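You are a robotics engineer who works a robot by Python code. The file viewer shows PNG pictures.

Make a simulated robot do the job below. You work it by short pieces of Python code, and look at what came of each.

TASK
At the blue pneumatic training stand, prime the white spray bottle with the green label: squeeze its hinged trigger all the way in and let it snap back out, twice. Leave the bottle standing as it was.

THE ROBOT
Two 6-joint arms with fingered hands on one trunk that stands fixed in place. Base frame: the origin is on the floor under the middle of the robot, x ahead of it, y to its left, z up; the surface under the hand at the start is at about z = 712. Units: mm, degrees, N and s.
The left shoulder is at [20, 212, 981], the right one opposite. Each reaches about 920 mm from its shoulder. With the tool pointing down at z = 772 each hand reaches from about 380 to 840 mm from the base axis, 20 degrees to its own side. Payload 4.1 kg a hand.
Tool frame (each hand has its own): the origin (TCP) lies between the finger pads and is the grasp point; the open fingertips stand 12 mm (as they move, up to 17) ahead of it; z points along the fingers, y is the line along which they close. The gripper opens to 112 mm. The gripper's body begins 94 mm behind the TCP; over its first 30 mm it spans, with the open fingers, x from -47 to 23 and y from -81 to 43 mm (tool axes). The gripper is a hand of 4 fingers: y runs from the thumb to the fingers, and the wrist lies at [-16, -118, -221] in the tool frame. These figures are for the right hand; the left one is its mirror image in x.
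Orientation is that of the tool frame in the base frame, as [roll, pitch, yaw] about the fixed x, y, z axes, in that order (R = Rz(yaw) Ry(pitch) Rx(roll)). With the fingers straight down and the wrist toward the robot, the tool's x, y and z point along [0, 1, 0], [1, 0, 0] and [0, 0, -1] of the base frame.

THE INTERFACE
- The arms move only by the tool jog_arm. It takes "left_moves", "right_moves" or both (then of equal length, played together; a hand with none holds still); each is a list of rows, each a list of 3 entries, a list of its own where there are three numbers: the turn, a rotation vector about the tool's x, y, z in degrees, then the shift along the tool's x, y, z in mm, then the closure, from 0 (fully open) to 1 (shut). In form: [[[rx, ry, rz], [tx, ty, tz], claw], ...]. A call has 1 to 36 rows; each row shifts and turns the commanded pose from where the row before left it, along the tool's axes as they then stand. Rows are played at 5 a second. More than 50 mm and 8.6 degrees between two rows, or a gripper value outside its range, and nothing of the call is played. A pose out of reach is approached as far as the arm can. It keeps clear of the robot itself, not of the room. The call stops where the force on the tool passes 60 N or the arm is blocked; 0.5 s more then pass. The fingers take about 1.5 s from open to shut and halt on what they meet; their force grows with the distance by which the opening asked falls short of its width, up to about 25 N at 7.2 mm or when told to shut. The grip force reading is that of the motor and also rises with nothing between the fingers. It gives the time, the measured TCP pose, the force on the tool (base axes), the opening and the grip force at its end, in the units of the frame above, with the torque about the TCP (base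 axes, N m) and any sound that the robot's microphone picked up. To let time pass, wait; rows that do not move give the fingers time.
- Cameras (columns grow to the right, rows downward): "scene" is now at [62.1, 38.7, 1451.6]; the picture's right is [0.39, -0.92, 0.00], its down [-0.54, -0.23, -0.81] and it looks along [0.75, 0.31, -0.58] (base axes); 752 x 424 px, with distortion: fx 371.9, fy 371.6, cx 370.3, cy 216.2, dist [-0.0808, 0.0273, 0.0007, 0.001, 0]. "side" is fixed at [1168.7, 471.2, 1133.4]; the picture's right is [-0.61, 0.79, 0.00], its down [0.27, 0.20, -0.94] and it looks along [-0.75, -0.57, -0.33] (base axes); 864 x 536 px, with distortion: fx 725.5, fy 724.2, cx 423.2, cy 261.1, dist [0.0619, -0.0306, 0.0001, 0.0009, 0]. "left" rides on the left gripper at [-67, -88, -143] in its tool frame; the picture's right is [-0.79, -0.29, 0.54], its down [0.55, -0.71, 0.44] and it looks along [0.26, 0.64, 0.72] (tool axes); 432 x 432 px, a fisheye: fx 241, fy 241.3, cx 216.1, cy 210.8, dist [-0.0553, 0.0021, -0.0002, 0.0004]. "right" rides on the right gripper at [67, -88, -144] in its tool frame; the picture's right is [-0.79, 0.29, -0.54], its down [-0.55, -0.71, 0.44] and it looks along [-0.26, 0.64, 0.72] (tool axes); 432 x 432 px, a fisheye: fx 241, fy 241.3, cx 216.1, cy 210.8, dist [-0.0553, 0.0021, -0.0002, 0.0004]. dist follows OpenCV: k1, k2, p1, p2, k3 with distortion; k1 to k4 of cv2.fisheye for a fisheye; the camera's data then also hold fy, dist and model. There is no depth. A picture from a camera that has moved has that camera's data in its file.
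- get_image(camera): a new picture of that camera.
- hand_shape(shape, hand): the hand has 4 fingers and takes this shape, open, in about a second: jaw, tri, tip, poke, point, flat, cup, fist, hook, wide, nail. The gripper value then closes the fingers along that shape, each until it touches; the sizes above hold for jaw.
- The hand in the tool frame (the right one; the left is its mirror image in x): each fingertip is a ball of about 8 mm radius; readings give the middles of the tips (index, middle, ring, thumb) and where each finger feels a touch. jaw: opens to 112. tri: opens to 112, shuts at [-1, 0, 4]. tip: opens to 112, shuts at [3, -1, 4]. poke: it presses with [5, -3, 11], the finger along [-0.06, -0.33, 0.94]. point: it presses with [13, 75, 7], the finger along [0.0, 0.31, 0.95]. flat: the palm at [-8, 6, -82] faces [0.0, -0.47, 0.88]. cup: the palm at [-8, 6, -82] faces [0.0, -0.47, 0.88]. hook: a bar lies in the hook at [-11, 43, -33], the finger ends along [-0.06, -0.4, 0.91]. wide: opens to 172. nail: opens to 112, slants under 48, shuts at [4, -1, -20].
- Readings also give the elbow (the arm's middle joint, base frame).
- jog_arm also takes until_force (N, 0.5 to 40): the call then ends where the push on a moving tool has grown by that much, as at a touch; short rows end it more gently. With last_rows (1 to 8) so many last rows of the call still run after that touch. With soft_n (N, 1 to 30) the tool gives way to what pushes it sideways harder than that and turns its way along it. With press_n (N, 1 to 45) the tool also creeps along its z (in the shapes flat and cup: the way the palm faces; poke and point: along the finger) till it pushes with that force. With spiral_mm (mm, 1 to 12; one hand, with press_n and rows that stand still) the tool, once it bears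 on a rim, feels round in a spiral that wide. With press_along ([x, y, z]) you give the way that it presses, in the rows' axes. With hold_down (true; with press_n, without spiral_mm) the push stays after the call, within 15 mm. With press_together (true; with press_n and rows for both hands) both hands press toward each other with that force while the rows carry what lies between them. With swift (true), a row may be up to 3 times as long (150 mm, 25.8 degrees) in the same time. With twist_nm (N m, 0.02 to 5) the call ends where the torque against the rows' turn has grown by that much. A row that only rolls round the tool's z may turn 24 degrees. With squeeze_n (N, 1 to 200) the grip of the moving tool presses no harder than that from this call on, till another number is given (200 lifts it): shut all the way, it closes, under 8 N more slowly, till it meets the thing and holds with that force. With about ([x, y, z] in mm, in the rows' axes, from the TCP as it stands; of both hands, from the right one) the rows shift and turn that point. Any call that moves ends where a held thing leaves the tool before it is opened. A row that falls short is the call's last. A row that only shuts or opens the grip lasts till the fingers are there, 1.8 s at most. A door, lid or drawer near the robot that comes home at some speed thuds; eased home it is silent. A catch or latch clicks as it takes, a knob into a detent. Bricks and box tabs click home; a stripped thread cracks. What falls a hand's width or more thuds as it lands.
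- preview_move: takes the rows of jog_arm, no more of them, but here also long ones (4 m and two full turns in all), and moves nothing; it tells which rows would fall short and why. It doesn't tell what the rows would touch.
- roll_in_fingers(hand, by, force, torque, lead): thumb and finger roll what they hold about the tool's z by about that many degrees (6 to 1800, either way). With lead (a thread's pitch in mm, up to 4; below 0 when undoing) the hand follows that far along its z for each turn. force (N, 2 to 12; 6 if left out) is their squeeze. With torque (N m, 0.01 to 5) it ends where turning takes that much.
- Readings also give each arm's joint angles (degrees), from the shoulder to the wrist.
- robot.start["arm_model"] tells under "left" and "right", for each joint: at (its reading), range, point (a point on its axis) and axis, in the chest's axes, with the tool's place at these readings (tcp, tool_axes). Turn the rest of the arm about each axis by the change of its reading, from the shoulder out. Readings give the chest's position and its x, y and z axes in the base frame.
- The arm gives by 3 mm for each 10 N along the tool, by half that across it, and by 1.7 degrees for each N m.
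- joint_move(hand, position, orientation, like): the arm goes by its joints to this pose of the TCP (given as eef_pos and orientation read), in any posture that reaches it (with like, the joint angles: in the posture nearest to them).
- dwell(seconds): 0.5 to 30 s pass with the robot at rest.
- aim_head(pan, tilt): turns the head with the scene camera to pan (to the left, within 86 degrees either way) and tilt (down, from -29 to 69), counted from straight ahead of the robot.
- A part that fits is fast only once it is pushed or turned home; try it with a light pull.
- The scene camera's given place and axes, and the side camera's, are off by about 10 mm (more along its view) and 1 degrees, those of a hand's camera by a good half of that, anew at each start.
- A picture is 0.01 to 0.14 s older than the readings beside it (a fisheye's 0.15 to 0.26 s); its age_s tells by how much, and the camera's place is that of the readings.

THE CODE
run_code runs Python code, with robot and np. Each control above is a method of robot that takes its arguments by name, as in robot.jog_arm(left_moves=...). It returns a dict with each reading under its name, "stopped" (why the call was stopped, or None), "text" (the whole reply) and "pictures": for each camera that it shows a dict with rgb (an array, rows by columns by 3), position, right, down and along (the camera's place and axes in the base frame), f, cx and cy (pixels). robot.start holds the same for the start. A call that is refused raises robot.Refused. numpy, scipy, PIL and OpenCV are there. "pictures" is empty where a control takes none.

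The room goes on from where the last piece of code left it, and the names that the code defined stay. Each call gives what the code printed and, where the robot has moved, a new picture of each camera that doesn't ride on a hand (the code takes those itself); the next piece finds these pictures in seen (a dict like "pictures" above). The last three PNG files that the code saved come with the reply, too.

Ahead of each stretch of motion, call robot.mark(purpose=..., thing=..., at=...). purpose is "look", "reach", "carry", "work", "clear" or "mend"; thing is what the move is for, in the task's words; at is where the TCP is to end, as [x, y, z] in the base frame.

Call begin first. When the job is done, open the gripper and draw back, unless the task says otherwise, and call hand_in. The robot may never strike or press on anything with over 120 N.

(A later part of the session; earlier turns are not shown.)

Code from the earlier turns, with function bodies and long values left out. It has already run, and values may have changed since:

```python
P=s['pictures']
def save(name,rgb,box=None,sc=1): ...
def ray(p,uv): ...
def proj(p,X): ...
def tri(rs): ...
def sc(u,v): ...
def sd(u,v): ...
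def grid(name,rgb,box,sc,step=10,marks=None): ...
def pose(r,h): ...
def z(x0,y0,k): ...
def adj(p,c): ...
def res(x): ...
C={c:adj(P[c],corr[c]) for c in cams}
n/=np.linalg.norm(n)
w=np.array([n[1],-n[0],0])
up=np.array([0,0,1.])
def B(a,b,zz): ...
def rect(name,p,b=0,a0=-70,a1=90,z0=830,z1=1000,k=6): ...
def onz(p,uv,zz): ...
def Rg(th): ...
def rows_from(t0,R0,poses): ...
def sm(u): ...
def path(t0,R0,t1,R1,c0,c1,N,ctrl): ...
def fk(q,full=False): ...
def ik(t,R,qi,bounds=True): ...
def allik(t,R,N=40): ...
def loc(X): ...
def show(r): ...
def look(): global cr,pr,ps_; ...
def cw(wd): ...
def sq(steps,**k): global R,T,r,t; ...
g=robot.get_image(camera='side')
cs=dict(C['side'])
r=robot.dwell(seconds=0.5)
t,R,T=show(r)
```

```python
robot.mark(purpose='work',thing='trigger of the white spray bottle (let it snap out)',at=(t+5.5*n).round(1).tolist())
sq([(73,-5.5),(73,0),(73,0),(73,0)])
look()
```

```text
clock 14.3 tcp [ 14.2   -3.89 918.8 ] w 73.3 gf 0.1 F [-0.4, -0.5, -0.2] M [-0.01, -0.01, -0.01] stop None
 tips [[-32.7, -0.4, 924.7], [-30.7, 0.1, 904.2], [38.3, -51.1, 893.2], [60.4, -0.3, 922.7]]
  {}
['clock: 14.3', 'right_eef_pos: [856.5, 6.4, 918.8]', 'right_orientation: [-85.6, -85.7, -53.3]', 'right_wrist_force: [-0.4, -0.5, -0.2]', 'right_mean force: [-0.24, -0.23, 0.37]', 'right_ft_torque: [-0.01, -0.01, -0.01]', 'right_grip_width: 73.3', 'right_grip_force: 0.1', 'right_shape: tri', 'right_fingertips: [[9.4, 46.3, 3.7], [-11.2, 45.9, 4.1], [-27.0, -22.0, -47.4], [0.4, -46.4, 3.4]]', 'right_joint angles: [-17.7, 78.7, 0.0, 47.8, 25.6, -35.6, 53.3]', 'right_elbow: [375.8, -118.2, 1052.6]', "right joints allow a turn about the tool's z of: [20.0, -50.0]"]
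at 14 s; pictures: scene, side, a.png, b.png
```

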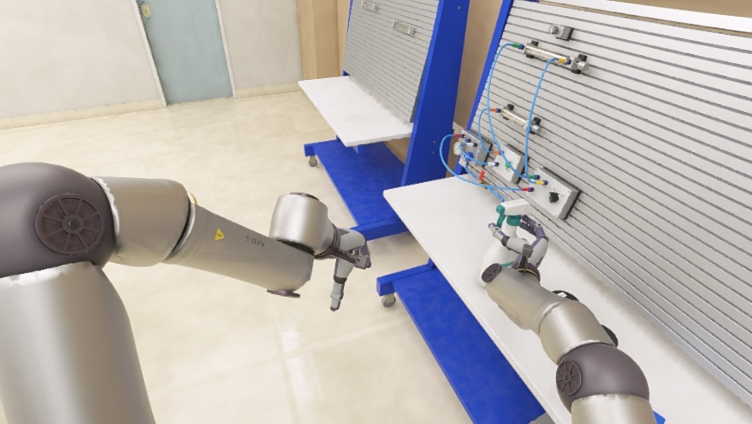

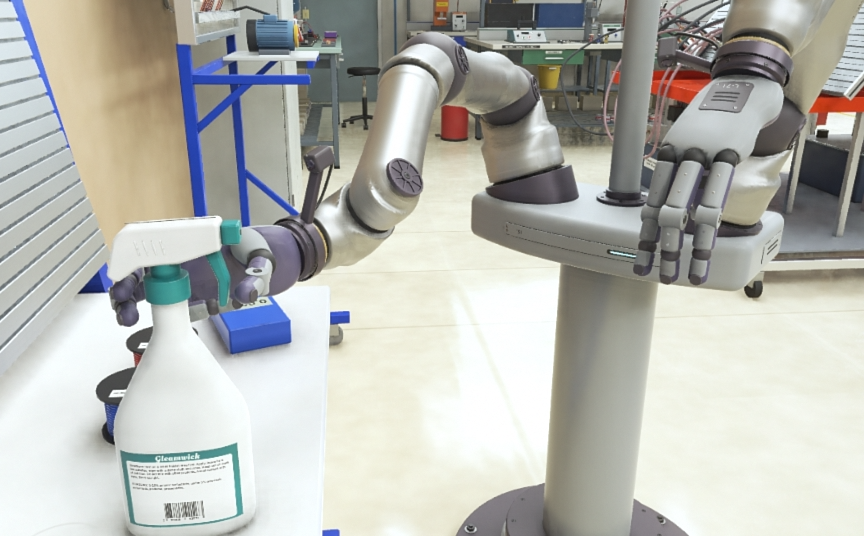

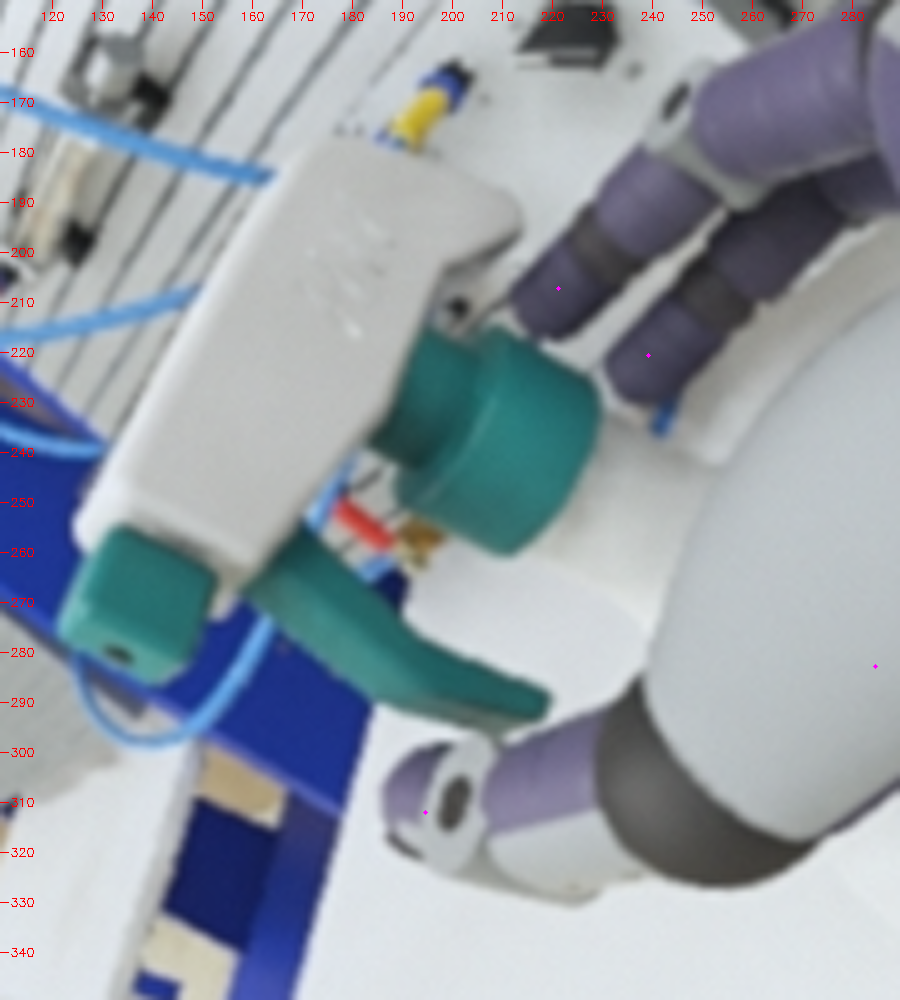

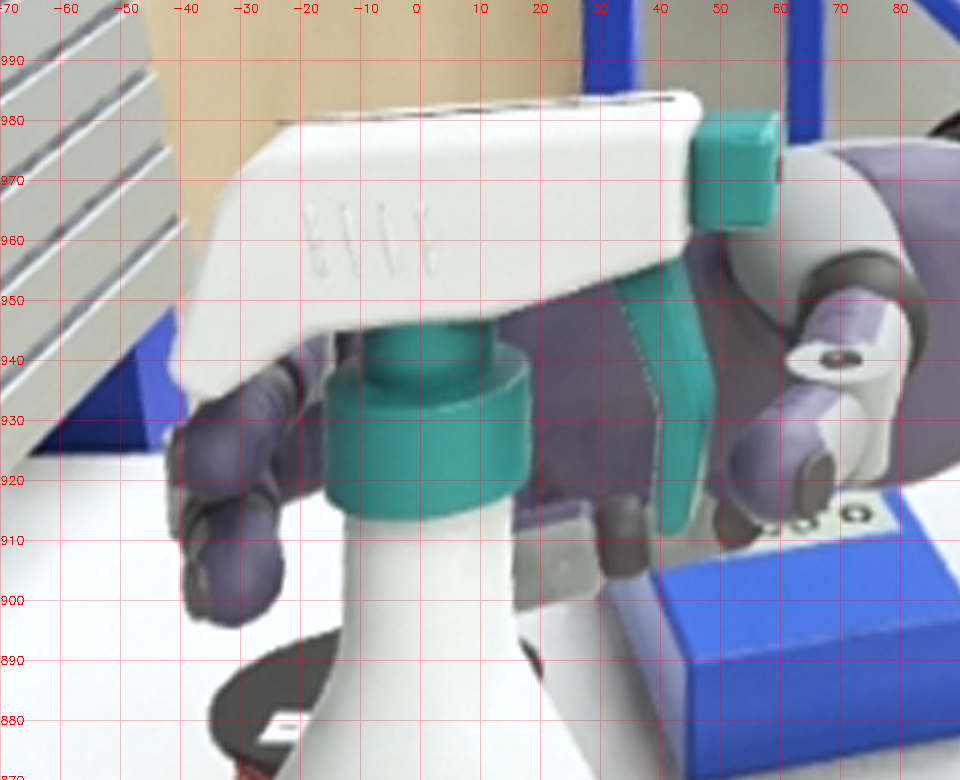

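```python
end=t-150*w-2*up+1.5*n
robot.mark(purpose='clear',thing='white spray bottle',at=end.round(1).tolist())
N=10; ps=[]
for i in range(1,N+1):
    u=sm(i/N); k=min(1,i/2)
    ps.append((t-150*u*w+k*(-2*up+1.5*n),R,cw(73) if 150*u<60 else 0.0))
rows=rows_from(t,R,ps)
pv=robot.preview_move(right_moves=rows); print(pv['text'])
if 'fall short: row' not in pv['text']:
    r=robot.jog_arm(right_moves=rows); t,R,T=show(r)
    print([l for l in r['text'].split('\n') if not l.startswith(('left','chest','head'))])
    g=robot.get_image(camera='side')['pictures']['side']
    both=np.hstack([P['side']['rgb'][190:536,70:330],g['rgb'][190:536,70:330]])
    save('a.png',both,None,2)
```

```text
every row is in reach
right fingertips at the last pose, as now bent (base frame): [[777.0, -124.0, 924.0], [776.0, -122.0, 903.0], [691.0, -104.0, 892.0], [715.0, -54.0, 921.0]]
clock 16.7 tcp [  15.97 -153.44  916.9 ] w 111.5 gf 0.0 F [0.3, 0.4, 0.4] M [-0.03, -0.03, 0.0] stop None
 tips [[-47.8, -149.9, 924.0], [-46.0, -149.1, 901.0], [39.6, -199.1, 890.7], [79.6, -152.2, 921.9]]
  {}
['clock: 16.7', 'right_eef_pos: [743.0, -91.0, 916.9]', 'right_orientation: [-83.5, -85.6, -55.4]', 'right_wrist_force: [0.3, 0.4, 0.4]', 'right_ft_torque: [-0.03, -0.03, 0.0]', 'right_grip_width: 111.5', 'right_grip_force: 0.0', 'right_shape: tri', 'right_fingertips: [[11.9, 63.0, 3.9], [-11.2, 63.0, 4.5], [-27.5, -21.4, -46.0], [0.1, -63.8, 1.0]]', 'right_joint angles: [-11.8, 59.6, 0.0, 96.9, 9.7, -63.2, 69.8]', 'right_elbow: [349.5, -203.2, 1151.5]', "right joints allow a turn about the tool's z of: [60.0, -260.0]"]
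at 17 s; pictures: scene, side, a.png
```

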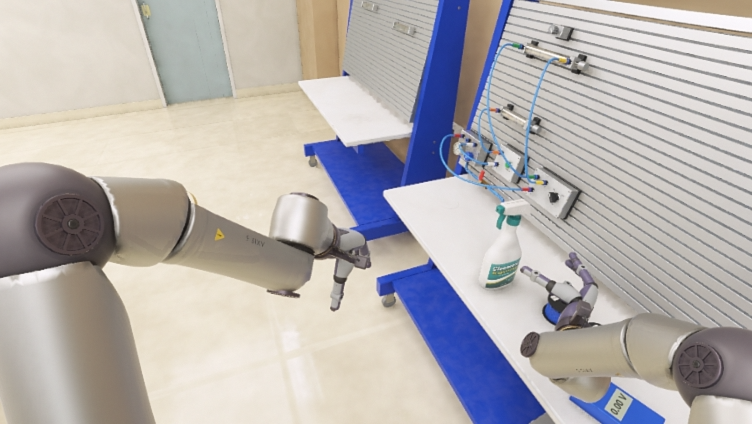

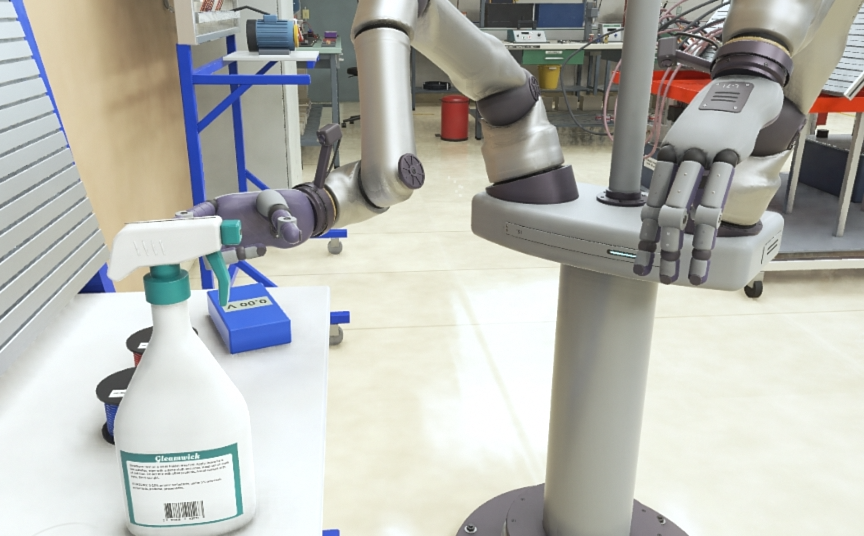

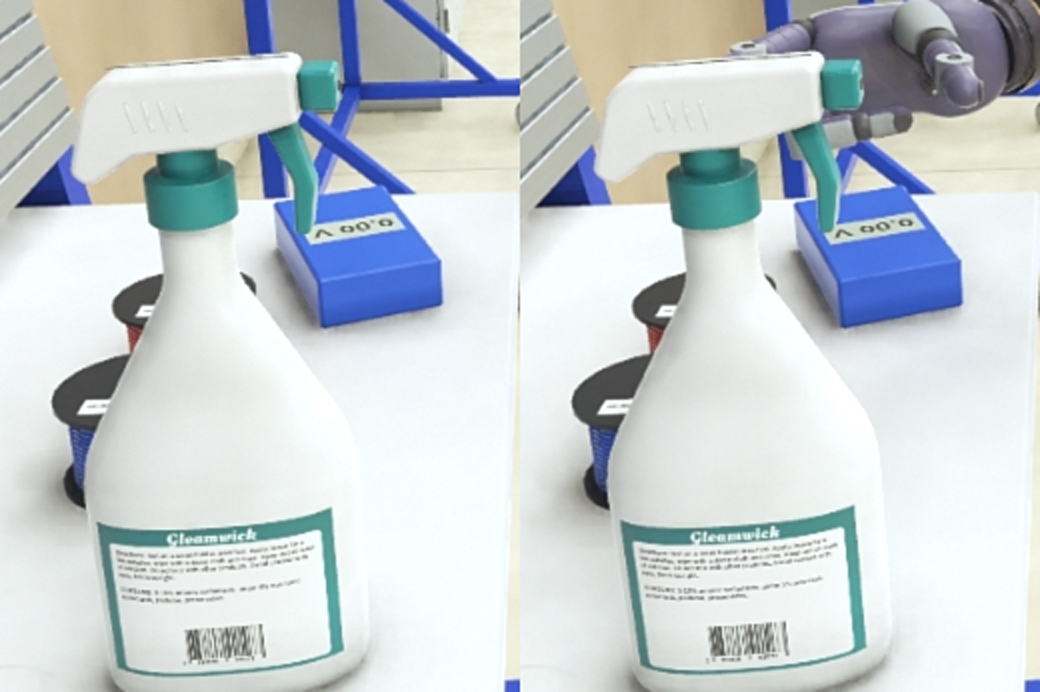

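Request:
hand_in()

```text
Handed in.
```

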